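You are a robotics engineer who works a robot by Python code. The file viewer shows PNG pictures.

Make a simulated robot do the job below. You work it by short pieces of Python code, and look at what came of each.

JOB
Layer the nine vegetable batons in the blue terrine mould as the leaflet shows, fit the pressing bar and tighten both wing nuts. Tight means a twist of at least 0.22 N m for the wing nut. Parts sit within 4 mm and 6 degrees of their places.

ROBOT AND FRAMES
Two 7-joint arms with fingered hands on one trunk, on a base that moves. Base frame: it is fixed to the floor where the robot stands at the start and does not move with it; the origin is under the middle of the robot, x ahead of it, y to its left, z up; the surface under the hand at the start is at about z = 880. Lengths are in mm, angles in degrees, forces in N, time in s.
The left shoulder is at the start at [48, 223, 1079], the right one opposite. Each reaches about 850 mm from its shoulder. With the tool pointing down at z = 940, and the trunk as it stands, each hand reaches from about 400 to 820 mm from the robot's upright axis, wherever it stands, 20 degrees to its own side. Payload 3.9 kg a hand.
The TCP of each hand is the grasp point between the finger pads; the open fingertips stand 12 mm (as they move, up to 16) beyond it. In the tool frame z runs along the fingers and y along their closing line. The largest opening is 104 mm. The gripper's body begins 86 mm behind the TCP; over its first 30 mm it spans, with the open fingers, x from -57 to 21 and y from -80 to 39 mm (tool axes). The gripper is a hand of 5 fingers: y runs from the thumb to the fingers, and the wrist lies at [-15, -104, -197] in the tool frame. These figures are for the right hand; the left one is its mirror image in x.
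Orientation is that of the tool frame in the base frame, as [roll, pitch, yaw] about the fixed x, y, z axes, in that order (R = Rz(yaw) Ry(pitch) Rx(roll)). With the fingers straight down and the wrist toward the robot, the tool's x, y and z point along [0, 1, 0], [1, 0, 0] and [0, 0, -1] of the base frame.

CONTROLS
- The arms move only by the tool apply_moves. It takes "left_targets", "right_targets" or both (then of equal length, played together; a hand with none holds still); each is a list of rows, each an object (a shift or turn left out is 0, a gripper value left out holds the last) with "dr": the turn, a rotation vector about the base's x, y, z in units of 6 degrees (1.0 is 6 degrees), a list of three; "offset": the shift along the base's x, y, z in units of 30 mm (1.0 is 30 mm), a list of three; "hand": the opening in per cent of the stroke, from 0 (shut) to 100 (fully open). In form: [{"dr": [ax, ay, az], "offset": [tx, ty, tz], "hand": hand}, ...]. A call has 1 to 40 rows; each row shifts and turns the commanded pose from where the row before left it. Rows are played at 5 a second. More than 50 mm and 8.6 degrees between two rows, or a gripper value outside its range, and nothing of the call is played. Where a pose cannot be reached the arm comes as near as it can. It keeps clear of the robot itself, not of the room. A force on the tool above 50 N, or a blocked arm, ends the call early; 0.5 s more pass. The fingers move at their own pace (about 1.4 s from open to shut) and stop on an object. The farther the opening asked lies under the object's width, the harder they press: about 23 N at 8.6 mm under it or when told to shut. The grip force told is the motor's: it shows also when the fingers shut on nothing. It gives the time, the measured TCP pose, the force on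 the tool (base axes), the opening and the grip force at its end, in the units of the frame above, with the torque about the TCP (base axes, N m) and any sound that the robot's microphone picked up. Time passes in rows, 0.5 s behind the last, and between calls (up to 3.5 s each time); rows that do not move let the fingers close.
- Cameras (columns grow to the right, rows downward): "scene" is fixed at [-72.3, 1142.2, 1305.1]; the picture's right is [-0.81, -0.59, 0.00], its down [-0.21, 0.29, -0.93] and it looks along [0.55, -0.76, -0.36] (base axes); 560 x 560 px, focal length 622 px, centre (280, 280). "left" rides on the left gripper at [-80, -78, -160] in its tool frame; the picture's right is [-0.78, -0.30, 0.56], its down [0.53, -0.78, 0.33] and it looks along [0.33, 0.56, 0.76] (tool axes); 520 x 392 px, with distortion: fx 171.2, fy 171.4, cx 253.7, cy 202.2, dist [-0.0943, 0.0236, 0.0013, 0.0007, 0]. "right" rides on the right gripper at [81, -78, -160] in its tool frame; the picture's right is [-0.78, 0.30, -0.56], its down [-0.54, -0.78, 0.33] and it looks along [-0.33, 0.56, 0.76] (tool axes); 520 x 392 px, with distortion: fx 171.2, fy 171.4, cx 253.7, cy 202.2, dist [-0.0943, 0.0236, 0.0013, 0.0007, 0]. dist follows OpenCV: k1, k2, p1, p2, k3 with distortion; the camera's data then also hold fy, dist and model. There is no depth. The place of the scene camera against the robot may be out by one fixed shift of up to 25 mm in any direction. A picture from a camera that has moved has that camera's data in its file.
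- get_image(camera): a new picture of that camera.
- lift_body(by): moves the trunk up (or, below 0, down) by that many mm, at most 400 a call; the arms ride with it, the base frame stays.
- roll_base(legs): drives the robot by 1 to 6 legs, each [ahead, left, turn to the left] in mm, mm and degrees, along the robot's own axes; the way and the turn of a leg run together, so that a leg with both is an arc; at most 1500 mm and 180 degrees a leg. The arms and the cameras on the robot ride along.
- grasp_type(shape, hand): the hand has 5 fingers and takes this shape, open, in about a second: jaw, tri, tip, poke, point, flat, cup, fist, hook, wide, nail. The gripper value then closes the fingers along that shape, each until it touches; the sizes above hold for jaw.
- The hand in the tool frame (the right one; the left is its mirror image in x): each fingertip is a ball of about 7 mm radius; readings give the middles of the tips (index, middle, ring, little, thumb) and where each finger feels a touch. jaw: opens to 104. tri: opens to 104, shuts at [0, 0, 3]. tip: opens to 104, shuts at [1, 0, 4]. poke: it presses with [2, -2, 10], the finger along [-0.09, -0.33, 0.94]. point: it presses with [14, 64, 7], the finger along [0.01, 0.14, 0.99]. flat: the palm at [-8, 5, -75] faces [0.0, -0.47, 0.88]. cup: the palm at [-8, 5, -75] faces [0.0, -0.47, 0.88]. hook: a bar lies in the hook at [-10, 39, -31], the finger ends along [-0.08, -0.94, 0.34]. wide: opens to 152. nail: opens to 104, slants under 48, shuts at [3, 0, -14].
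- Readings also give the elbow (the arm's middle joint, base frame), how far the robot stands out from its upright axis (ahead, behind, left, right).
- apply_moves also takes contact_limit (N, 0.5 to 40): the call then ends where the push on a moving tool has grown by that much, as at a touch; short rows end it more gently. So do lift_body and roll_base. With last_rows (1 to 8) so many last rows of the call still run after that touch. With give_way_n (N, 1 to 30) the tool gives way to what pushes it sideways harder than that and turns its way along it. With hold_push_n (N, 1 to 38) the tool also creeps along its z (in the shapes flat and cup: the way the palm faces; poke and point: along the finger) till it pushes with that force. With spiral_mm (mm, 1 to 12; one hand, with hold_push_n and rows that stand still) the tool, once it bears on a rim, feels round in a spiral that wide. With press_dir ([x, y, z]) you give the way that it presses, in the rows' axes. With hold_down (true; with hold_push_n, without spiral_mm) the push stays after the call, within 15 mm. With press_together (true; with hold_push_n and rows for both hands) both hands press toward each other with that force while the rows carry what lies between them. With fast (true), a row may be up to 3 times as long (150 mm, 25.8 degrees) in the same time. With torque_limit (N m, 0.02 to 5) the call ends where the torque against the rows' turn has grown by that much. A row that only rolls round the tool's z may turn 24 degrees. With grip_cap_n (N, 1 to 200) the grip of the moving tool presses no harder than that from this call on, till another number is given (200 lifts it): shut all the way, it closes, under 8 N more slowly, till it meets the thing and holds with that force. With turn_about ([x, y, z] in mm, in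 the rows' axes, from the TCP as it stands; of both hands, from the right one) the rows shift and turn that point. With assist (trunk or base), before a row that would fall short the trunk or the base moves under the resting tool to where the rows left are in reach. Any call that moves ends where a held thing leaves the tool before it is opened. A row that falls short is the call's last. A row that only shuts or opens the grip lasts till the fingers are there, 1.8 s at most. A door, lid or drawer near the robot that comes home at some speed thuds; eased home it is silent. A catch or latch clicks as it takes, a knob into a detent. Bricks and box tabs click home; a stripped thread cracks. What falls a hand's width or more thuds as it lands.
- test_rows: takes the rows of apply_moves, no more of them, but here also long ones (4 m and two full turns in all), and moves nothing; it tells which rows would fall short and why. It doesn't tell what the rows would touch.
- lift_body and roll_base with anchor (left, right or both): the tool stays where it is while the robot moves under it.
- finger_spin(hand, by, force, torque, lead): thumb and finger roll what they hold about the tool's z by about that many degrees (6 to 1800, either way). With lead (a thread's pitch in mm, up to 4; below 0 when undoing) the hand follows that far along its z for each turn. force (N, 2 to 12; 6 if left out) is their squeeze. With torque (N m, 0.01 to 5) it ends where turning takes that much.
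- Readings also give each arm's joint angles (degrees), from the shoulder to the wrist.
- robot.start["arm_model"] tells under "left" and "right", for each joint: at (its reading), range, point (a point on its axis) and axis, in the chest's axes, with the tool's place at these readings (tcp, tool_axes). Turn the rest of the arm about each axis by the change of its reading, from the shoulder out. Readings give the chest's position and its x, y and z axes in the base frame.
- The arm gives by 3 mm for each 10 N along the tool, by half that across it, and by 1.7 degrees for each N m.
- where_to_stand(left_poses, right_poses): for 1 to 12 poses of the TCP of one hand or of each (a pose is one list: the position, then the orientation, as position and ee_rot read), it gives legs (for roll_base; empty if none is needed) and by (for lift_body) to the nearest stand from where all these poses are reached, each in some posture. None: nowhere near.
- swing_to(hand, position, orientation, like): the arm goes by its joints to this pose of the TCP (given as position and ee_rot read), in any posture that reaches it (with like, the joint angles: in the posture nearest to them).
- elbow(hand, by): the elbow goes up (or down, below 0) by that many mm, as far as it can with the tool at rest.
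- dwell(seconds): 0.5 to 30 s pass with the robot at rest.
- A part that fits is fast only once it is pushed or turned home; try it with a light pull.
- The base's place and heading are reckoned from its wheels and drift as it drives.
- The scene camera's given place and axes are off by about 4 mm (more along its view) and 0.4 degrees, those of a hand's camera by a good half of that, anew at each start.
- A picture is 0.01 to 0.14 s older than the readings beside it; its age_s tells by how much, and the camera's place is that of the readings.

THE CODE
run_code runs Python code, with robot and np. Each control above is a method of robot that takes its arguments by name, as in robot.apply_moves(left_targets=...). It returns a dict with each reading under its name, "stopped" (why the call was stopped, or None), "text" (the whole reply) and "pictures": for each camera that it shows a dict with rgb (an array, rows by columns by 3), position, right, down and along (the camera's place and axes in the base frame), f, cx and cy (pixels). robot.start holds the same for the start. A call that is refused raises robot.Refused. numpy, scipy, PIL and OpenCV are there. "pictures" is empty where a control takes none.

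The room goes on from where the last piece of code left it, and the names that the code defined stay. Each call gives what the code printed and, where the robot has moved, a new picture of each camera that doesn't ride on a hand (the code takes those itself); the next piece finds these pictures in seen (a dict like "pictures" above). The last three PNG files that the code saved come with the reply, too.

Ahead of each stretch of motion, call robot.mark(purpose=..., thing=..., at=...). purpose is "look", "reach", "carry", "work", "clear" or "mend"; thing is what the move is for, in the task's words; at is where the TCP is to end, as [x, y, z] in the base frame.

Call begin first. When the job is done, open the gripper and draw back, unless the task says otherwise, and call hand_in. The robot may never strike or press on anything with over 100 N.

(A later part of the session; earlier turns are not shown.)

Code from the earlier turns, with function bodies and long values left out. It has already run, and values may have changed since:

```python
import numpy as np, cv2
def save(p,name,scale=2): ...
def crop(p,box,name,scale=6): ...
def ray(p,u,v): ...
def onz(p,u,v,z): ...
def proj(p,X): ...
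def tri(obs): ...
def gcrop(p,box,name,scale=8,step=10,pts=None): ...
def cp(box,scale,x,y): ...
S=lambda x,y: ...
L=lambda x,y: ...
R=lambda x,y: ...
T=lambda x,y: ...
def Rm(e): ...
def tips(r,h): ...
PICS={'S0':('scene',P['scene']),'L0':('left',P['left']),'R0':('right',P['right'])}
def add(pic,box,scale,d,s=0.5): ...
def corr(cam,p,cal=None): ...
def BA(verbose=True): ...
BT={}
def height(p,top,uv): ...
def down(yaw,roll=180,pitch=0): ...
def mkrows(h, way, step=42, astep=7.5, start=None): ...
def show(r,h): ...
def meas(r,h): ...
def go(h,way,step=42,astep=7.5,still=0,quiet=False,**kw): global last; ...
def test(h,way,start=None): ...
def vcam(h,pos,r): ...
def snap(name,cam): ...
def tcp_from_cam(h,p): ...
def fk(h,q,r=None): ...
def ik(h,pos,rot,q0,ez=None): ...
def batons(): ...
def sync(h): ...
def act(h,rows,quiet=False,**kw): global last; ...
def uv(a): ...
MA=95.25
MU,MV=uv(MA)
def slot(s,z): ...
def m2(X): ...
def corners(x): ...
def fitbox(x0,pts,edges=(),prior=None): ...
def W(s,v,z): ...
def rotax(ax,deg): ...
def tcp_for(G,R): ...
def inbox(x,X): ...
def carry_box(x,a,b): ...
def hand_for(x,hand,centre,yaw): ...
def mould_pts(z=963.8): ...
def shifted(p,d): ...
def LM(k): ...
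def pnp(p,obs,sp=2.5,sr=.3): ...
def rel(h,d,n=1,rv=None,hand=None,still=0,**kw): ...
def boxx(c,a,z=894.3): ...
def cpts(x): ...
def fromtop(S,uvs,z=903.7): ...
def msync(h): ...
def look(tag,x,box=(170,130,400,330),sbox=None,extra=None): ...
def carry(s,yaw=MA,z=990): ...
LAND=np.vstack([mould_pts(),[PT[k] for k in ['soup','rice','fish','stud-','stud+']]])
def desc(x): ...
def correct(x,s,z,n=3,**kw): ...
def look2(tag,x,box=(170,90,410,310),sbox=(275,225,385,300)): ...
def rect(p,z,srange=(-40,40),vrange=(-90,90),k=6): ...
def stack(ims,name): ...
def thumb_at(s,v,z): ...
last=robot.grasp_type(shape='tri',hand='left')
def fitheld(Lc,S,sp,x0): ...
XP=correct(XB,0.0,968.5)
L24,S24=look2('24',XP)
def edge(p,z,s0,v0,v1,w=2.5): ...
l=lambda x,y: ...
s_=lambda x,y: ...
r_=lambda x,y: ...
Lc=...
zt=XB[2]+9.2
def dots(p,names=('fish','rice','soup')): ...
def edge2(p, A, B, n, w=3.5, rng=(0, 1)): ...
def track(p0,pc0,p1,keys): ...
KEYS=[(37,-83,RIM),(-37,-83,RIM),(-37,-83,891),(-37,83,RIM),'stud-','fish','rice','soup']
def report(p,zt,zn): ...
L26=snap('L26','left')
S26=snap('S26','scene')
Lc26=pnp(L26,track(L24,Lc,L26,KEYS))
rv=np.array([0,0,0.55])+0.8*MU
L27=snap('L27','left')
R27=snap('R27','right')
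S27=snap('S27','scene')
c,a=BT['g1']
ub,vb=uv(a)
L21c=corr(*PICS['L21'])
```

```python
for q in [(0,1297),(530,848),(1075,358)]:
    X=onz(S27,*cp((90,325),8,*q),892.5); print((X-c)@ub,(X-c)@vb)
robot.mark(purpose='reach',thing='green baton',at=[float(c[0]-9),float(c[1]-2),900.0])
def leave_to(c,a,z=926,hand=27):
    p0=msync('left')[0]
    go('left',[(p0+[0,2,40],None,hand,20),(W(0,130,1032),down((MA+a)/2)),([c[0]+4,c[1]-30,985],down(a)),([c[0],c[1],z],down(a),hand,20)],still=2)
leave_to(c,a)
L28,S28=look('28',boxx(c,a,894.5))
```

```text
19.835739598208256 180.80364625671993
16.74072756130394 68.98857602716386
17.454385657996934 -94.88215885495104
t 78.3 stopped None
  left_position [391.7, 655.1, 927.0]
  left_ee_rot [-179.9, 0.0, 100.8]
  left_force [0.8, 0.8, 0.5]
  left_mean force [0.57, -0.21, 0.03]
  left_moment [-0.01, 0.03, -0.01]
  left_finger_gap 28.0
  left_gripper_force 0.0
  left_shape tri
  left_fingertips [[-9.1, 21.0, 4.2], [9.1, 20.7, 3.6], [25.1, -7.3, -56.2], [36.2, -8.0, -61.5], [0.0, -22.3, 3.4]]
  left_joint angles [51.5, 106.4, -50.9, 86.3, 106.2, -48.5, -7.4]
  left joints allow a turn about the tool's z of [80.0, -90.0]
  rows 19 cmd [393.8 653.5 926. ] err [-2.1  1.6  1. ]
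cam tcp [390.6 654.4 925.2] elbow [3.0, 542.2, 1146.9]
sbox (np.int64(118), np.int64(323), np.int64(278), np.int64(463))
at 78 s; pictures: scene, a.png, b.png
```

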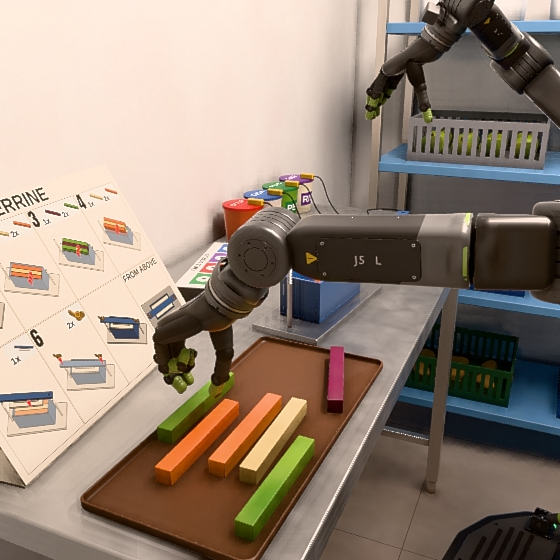

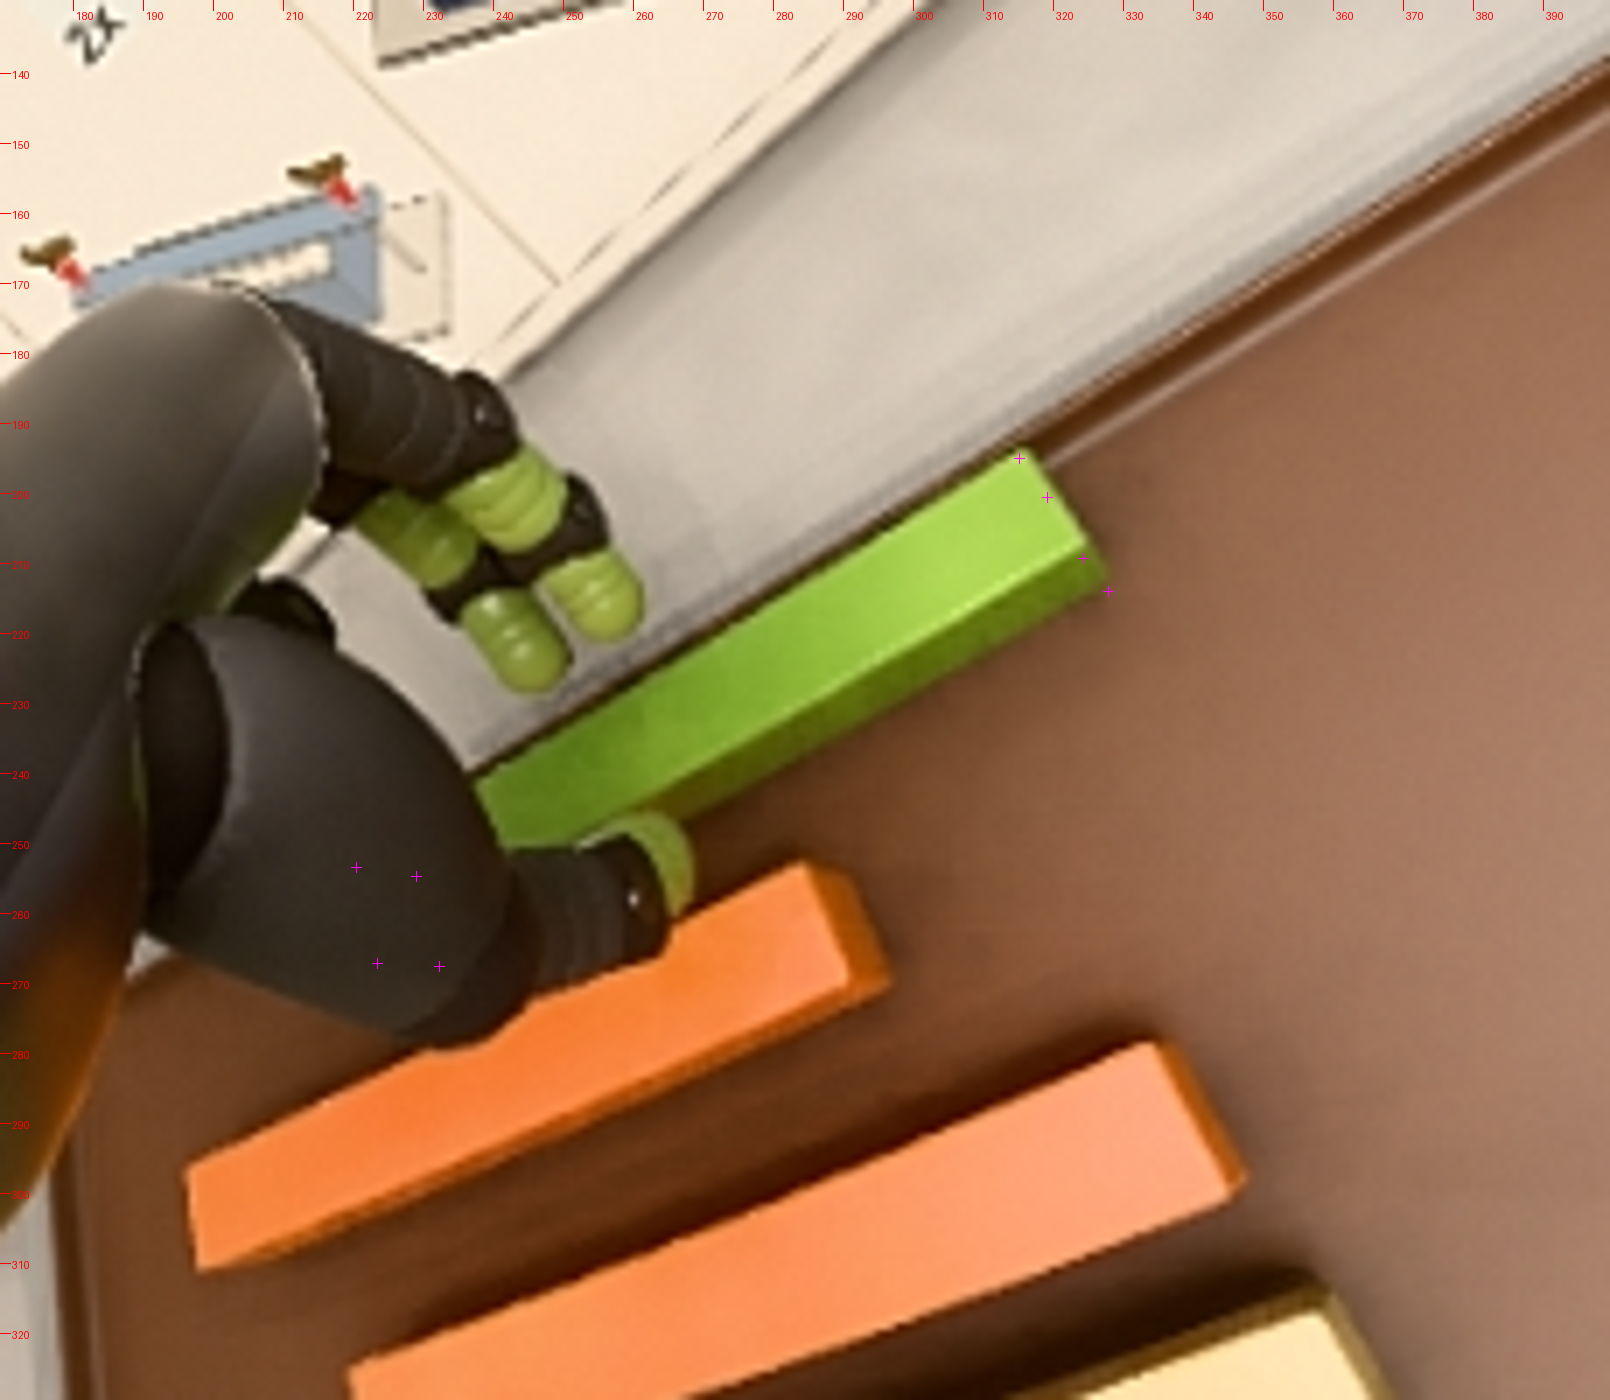

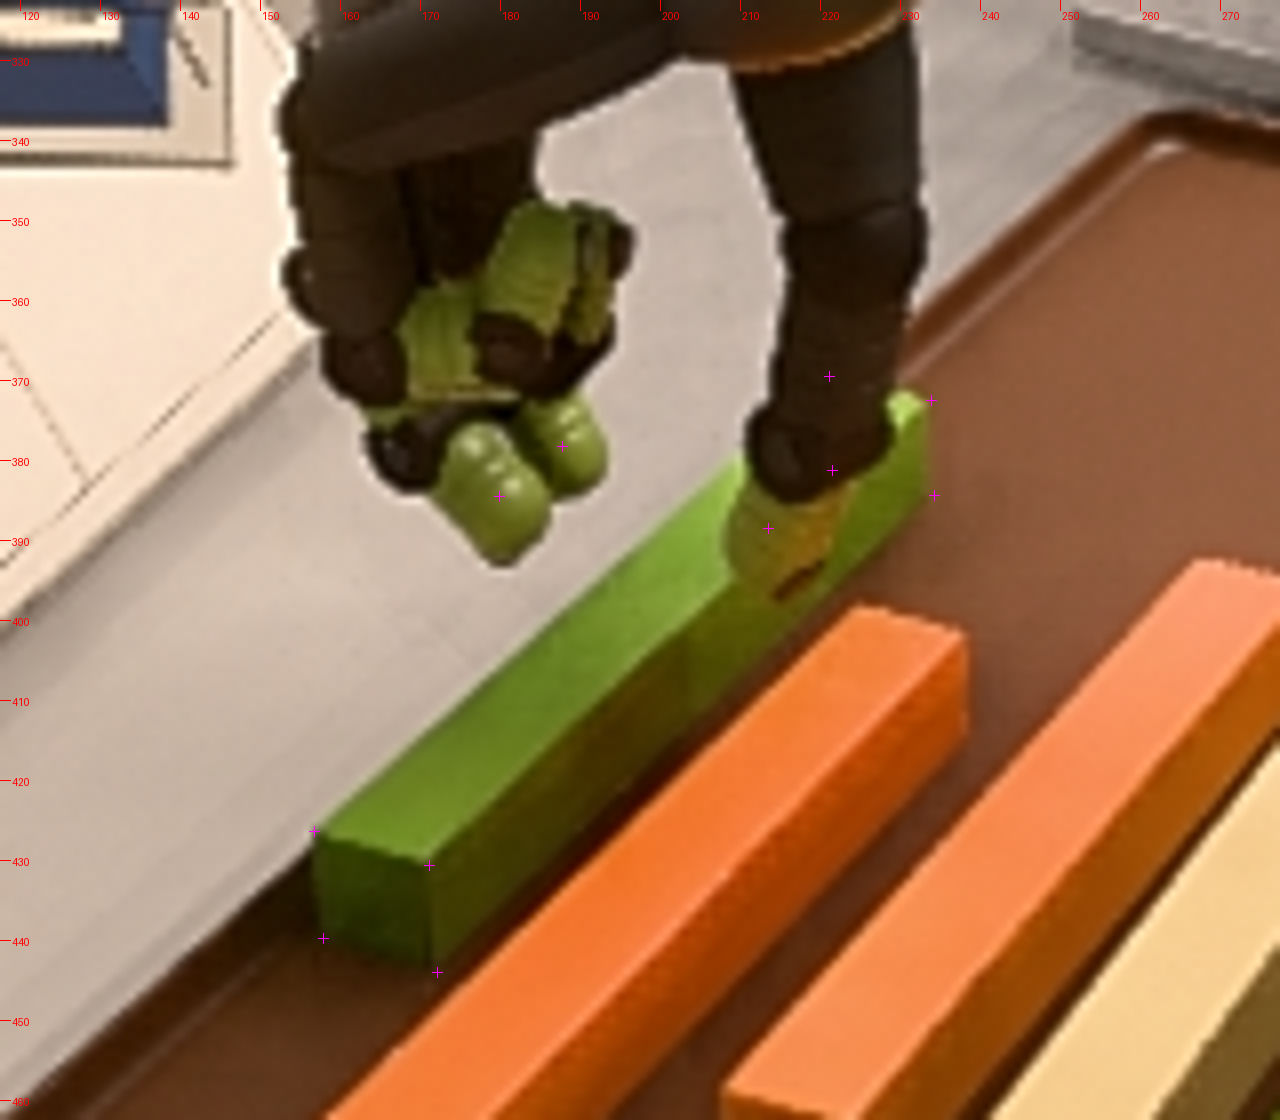

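```python
l=lambda x,y:cp((170,130),7,x,y)
for z in (890,893,896,899):
    print(z,'scene',[round((onz(S27,*cp((90,325),8,*q),z)-c)@ub,1) for q in [(530,848),(1075,358)]],'hand',[round((onz(L28,*l(*q),z)-c)@ub,1) for q in [(1610,57),(1030,432),(470,770)]])
print('baton far top edge in hand pic',[round((onz(L28,*l(*q),903.7)-c)@ub,1) for q in [(1025,446),(473,785)]])
c2,a2=BT['g2']; u2,v2=uv(a2)
print('near rim from g2',[round((onz(S27,*T(*q),z)-c2)@u2,1) for z in (893,896) for q in [(1010,1035),(1270,640)]])
```

```text
890 scene [np.float64(19.1), np.float64(19.8)] hand [np.float64(20.6), np.float64(20.1), np.float64(22.5)]
893 scene [np.float64(16.3), np.float64(17.0)] hand [np.float64(19.1), np.float64(18.5), np.float64(20.9)]
896 scene [np.float64(13.5), np.float64(14.2)] hand [np.float64(17.5), np.float64(17.0), np.float64(19.3)]
899 scene [np.float64(10.7), np.float64(11.4)] hand [np.float64(16.0), np.float64(15.4), np.float64(17.8)]
baton far top edge in hand pic [np.float64(11.4), np.float64(12.2)]
near rim from g2 [np.float64(-23.7), np.float64(-23.5), np.float64(-25.1), np.float64(-24.9)]
at 78 s; pictures: none, as the robot has not moved
```

```python
rel('left',ub*1.5-vb*1.5+[0,0,-19.5],n=2,contact_limit=3,quiet=True); print(last['stopped'],inbox(boxx(c,a,0),meas(last,'left')[0]),last.get('left_touch'))
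if last['stopped'] is None:
    act('left',[{'offset':(-ub*5/30).tolist(),'hand':24},{'offset':(-ub*5/30).tolist()},{'offset':((-ub*1.5+[0,0,-5.5])/30).tolist()},{'offset':[0,0,0]}],contact_limit=4,quiet=True)
    print(last['stopped'],inbox(boxx(c,a,0),meas(last,'left')[0]),last.get('left_touch'),last['left_force'])
L29,S29=look('29',boxx(c-ub*9,a,894.5))
```

```text
None [ -1.   -0.5 906.7] None
None [-11.6  -0.9 901.5] None [0.0, -0.2, 0.1]
cam tcp [379.8 651.  900.5] elbow [-3.7, 538.7, 1150.8]
sbox (np.int64(124), np.int64(325), np.int64(284), np.int64(465))
at 81 s; pictures: scene, a.png, b.png
```

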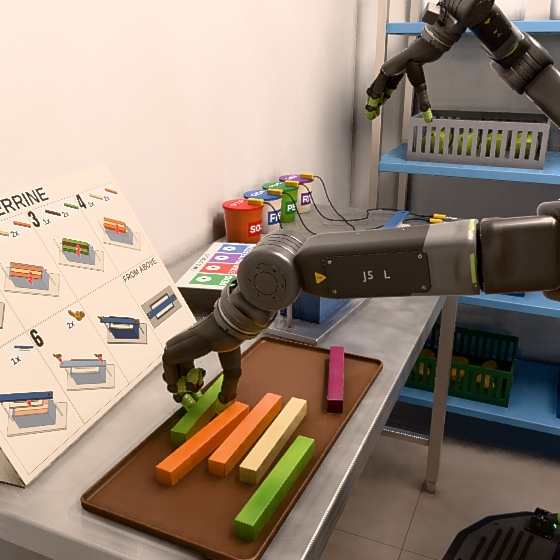

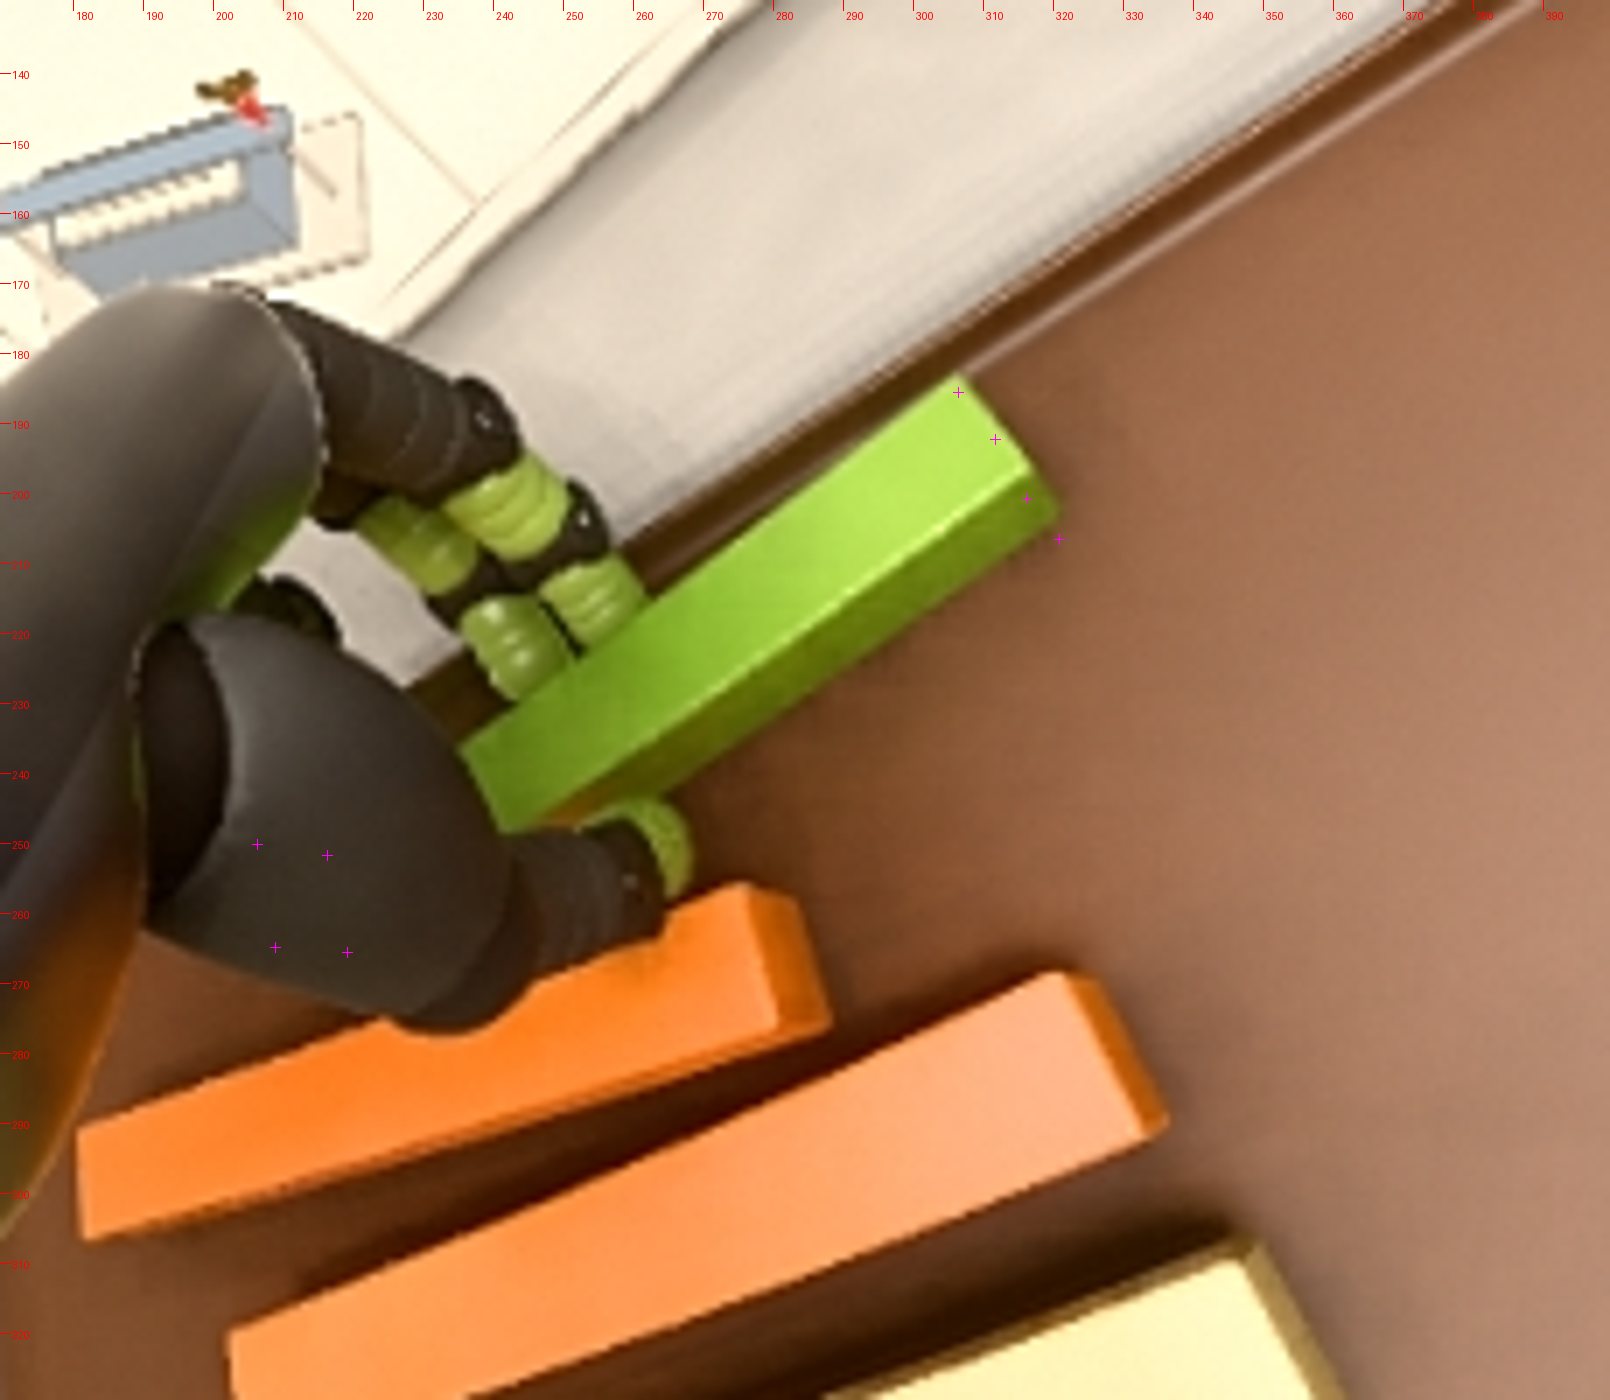

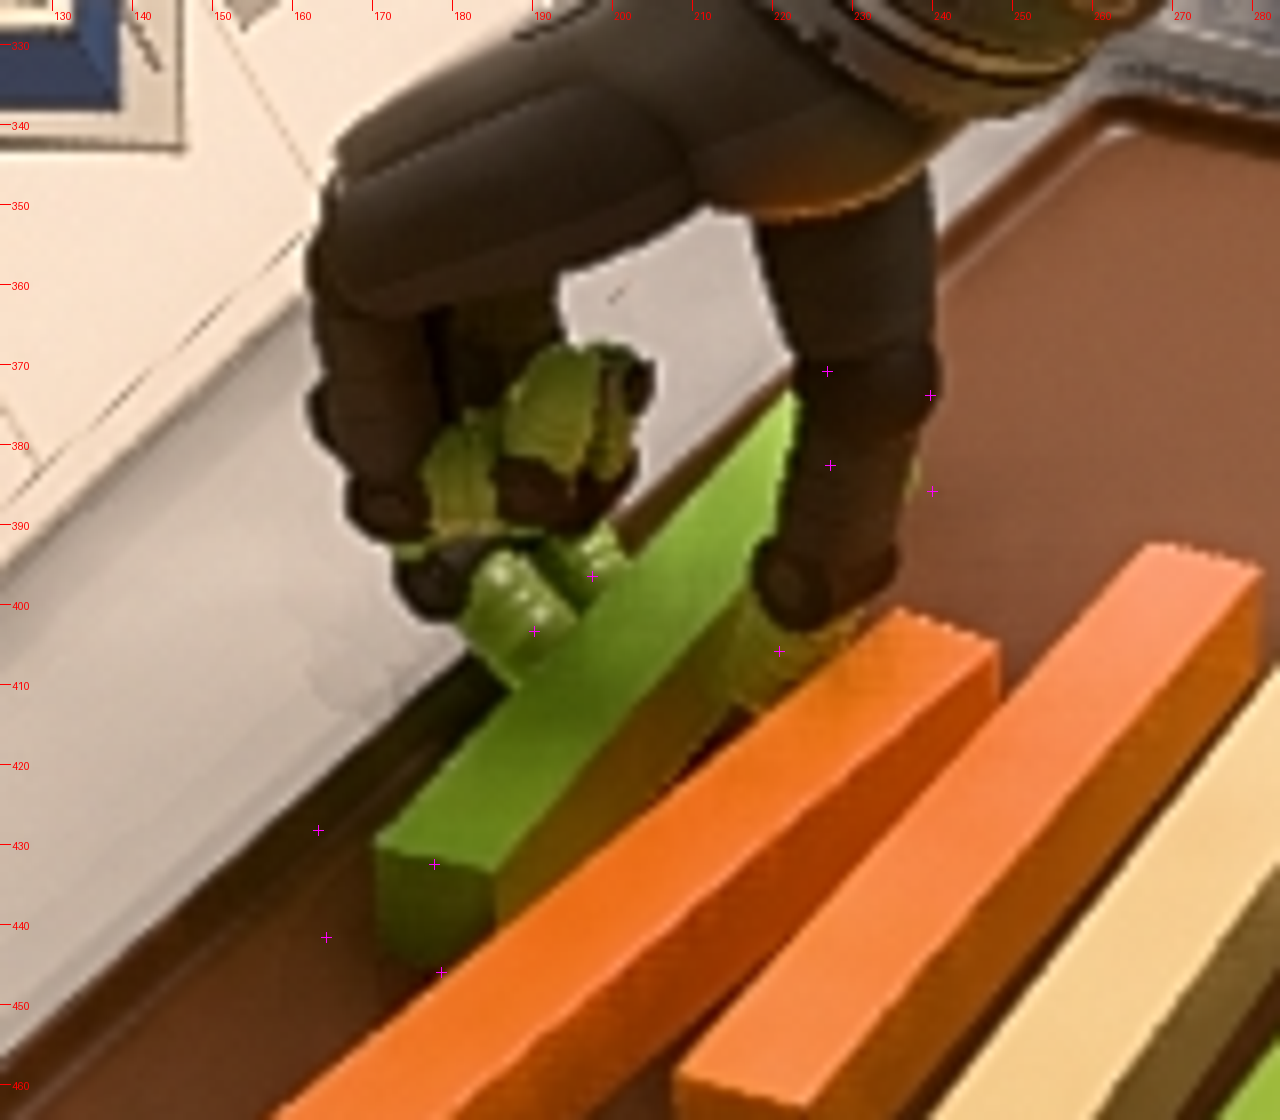

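```python
act('left',[{'offset':[0,0,-1.2/30]},{'hand':0}],grip_cap_n=15)
assert last.get('left_touch') and sum(t is not None for t in last['left_touch'])>=3
robot.mark(purpose='carry',thing='green baton',at=W(22,0,978).tolist())
def carry(s,yaw=MA,z=989):
    p0=msync('left')[0]
    go('left',[(p0+[0,0,45],None,None,23),(W(-20,200,1030),down(yaw+2),None,38),(W(s-2,35,1034),down(yaw),None,38),(W(s,1,z),down(yaw),None,16)],still=2)
carry(22,MA+1)
h2=meas(last,'left'); XP=np.r_[h2[0]+[0,0,-5]-MU*1,0,0,np.radians(MA-90)]; print(m2(h2[0]))
L30,S30=look2('30',XP,sbox=(265,215,375,300))
```

```text
t 82.0 stopped None
  left_position [382.1, 650.1, 901.6]
  left_ee_rot [-179.9, -0.1, 100.8]
  left_force [-0.4, 0.3, 0.5]
  left_moment [-0.02, 0.0, -0.04]
  left_finger_gap 16.7
  left_gripper_force 15.4
  left_shape tri
  left_fingertips [[-9.7, 16.8, 3.5], [9.1, 14.8, 3.9], [24.8, -6.5, -58.7], [35.8, -7.7, -63.2], [-0.8, -14.0, 3.0]]
  left_touch [[-9.0, 12.2, 3.4], [8.8, 10.4, 4.1], None, None, [0.0, -9.2, 2.8]]
  left_joint angles [51.5, 107.8, -56.4, 88.8, 107.5, -42.9, -7.7]
  left joints allow a turn about the tool's z of [90.0, -100.0]
t 85.9 stopped None
  left_position [469.2, 278.5, 989.3]
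  left_ee_rot [179.9, -0.1, 96.7]
  left_force [0.1, -0.4, -0.9]
  left_mean force [-0.45, -0.53, -1.15]
  left_moment [-0.03, -0.02, 0.01]
  left_finger_gap 15.4
  left_gripper_force 14.3
  left_shape tri
  left_fingertips [[-9.7, 16.8, 3.5], [7.9, 15.3, 3.8], [25.1, -5.0, -66.5], [37.1, -5.4, -69.9], [-0.6, -13.3, 2.6]]
  left_touch [[-8.8, 11.0, 4.2], [8.2, 10.1, 4.5], None, None, [-0.5, -9.5, 2.6]]
  left_joint angles [-12.2, 132.2, 23.9, 122.6, 86.7, -49.0, 69.0]
  left joints allow a turn about the tool's z of [180.0, -110.0]
  rows 19 cmd [469.1 280.  989. ] err [ 0.1 -1.5  0.3]
[ 21.9  -0.5 989.3]
at 86 s; pictures: scene, a.png, b.png
```

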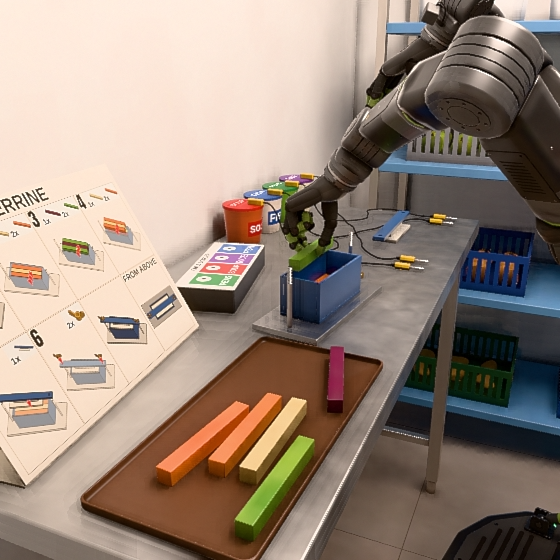

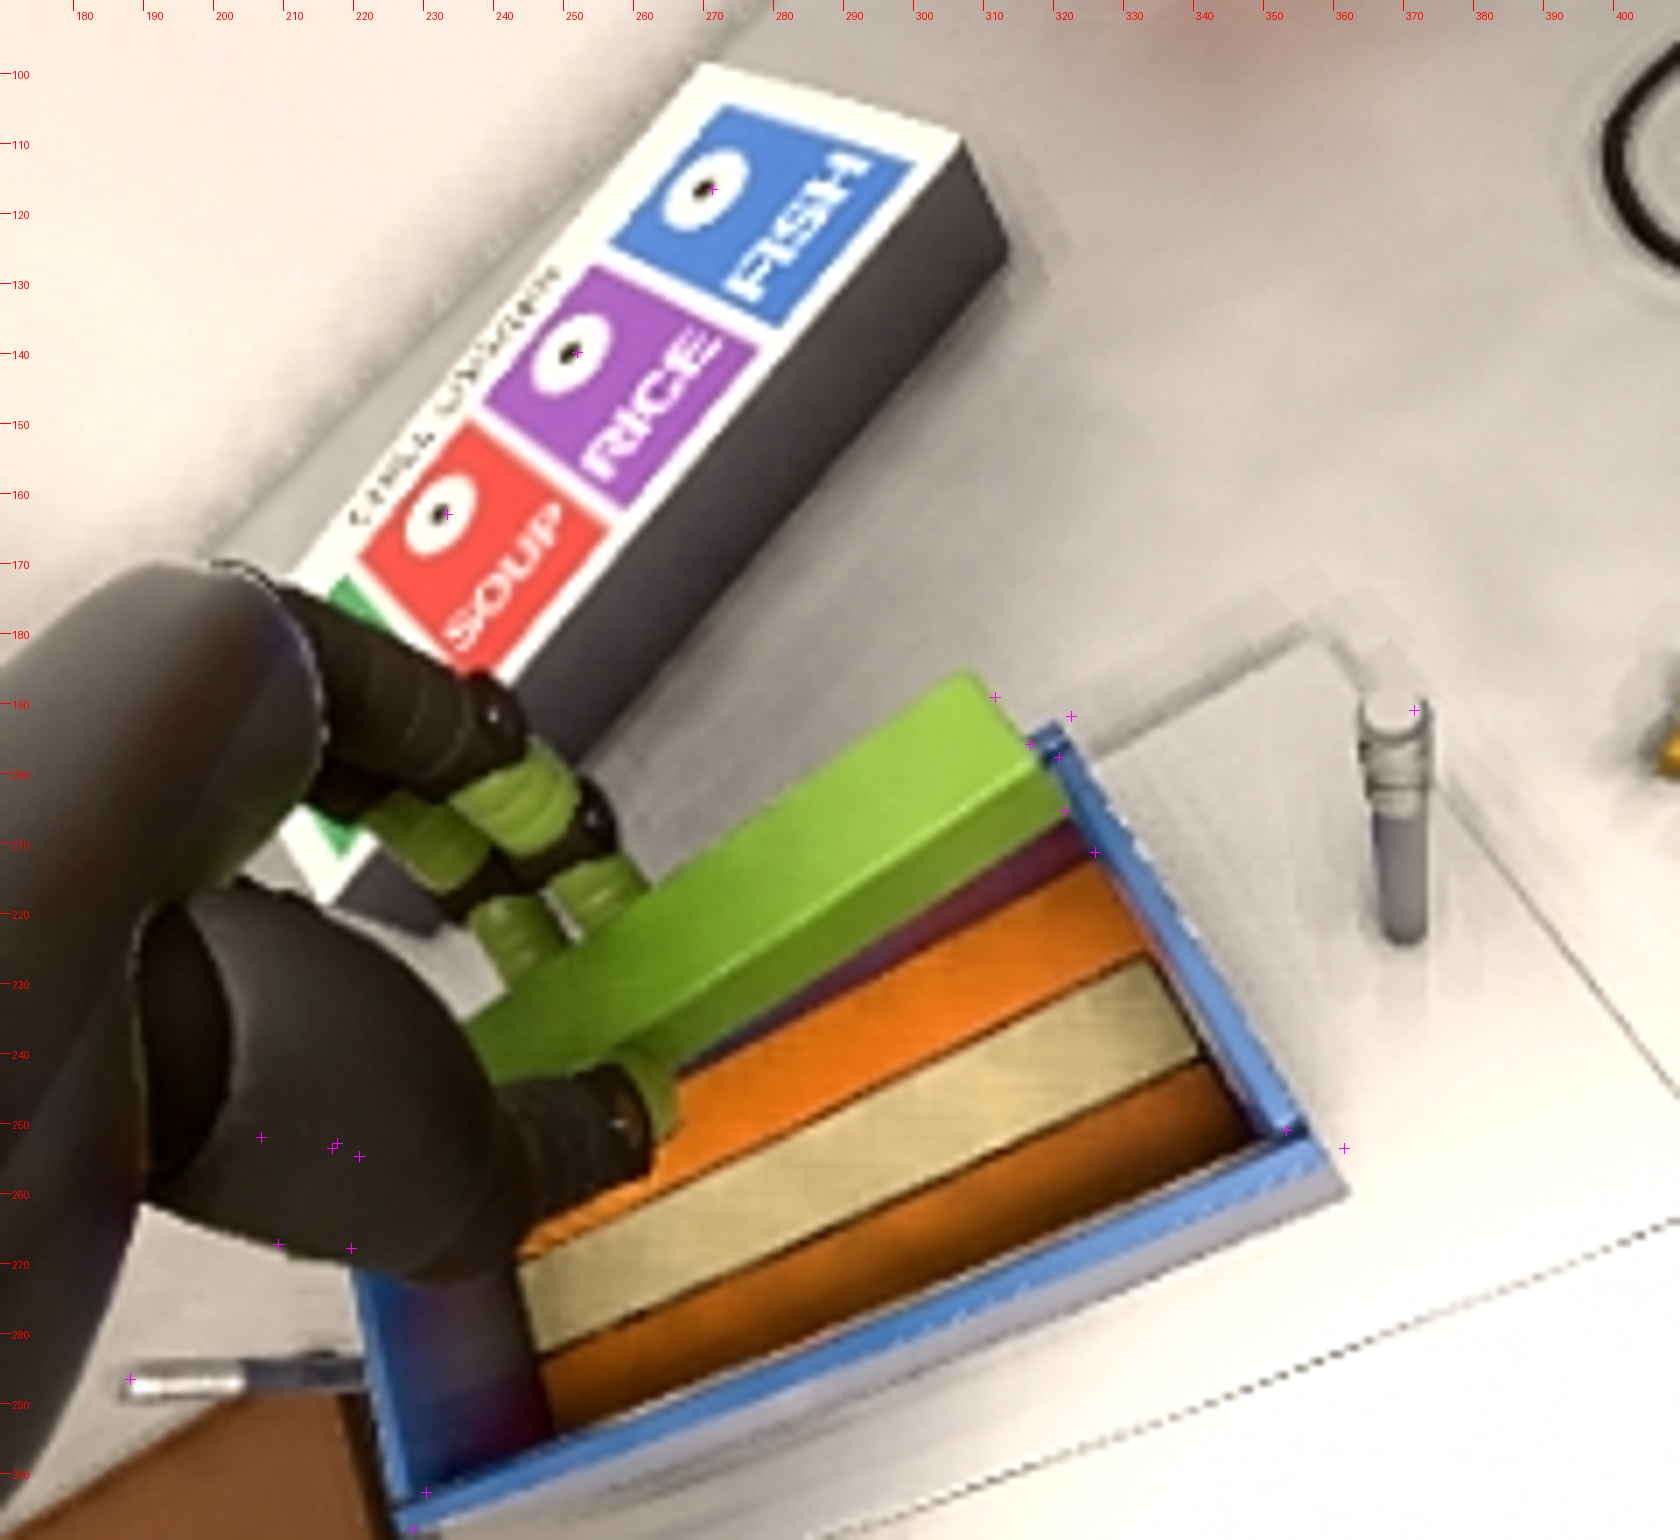

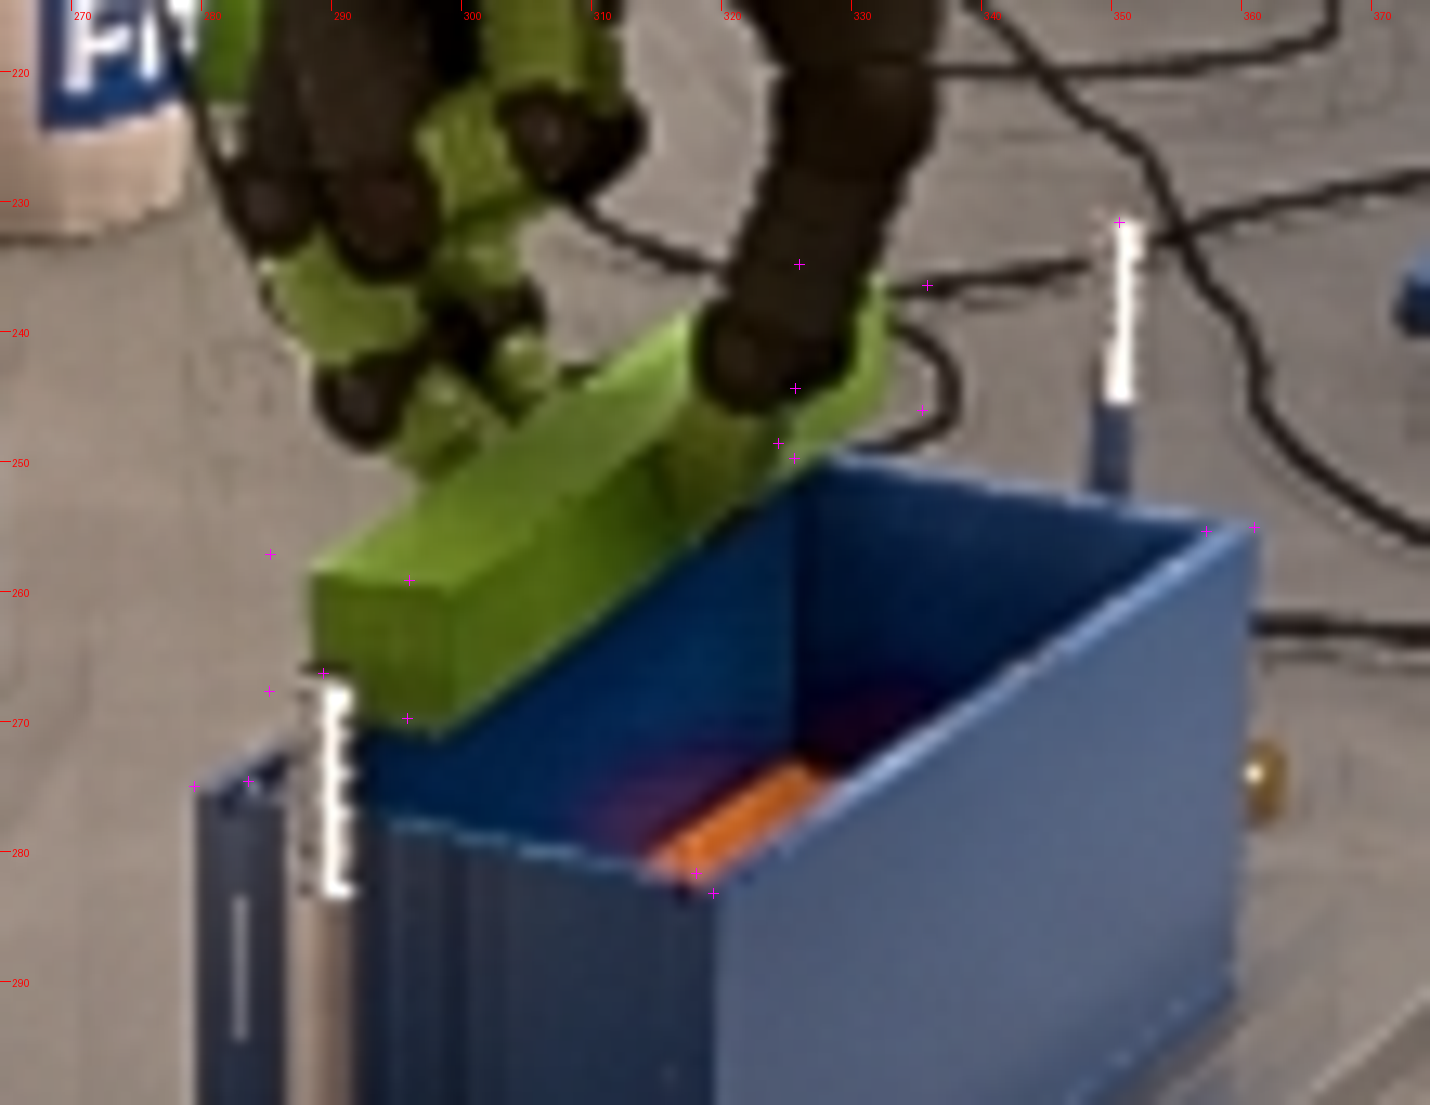

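```python
B=(170,90); c7=lambda x,y: cp(B,7,x,y)
Lc30=pnp(L30,list(zip(KEYS,[c7(1053,719),c7(1322,1152),c7(1351,1193),c7(396,1532),c7(1390,712),c7(704,190),c7(570,354),c7(440,515)])))
INP=[((1,-1,1),c7(967,667)),((-1,-1,1),c7(1040,762)),((-1,-1,-1),c7(1072,808))]
INE=[((1,1,1),(1,-1,1),c7(650,890)),((1,1,1),(1,-1,1),c7(465,1025)),((-1,1,1),(-1,-1,1),c7(600,1043)),((-1,1,-1),(-1,-1,-1),c7(680,1068))]
cs=lambda x,y: cp((265,215),13,x,y)
XB=fitheld(Lc30,S30,[((1,1,1),cs(310,574)),((-1,1,1),cs(452,590)),((-1,1,-1),cs(448,735)),((-1,-1,1),cs(887,283)),((-1,-1,-1),cs(885,410))],XP)
desc(XB); print(inbox(XB,meas(last,'left')[0]), m2(meas(last,'left')[0]))
ref=np.vstack([cpts(XB),LAND]); gcrop(Lc30,(170,90,410,320),'a.png',7,pts=ref); gcrop(S30,(265,215,385,300),'b.png',13,pts=ref)
```

```text
pnp [-0.8 -2.9 -2.1] [ 0.1 -0.1  0.1] res [ 0.2 -0.   0.2  0.2 -0.4 -0.6 -0.1 -0.1  0.2  0.1  0.   0.2 -0.1  0.
 -0.1  0.1]
res [-0.2 -0.5 -0.2 -0.1  0.3  0.4 -0.4  0.2 -0.3  0.1  0.5 -0.4 -0.2  0.2
  0.2  0.1  0.3  0.8 -1.4  0.1]
s,v,z [ 22.4  -2.9 981.8] roll,pitch,yaw err [3.5 0.2 4.5]
[-0.7  2.4  7.4] [ 21.9  -0.5 989.3]
at 86 s; pictures: a.png, b.png
```

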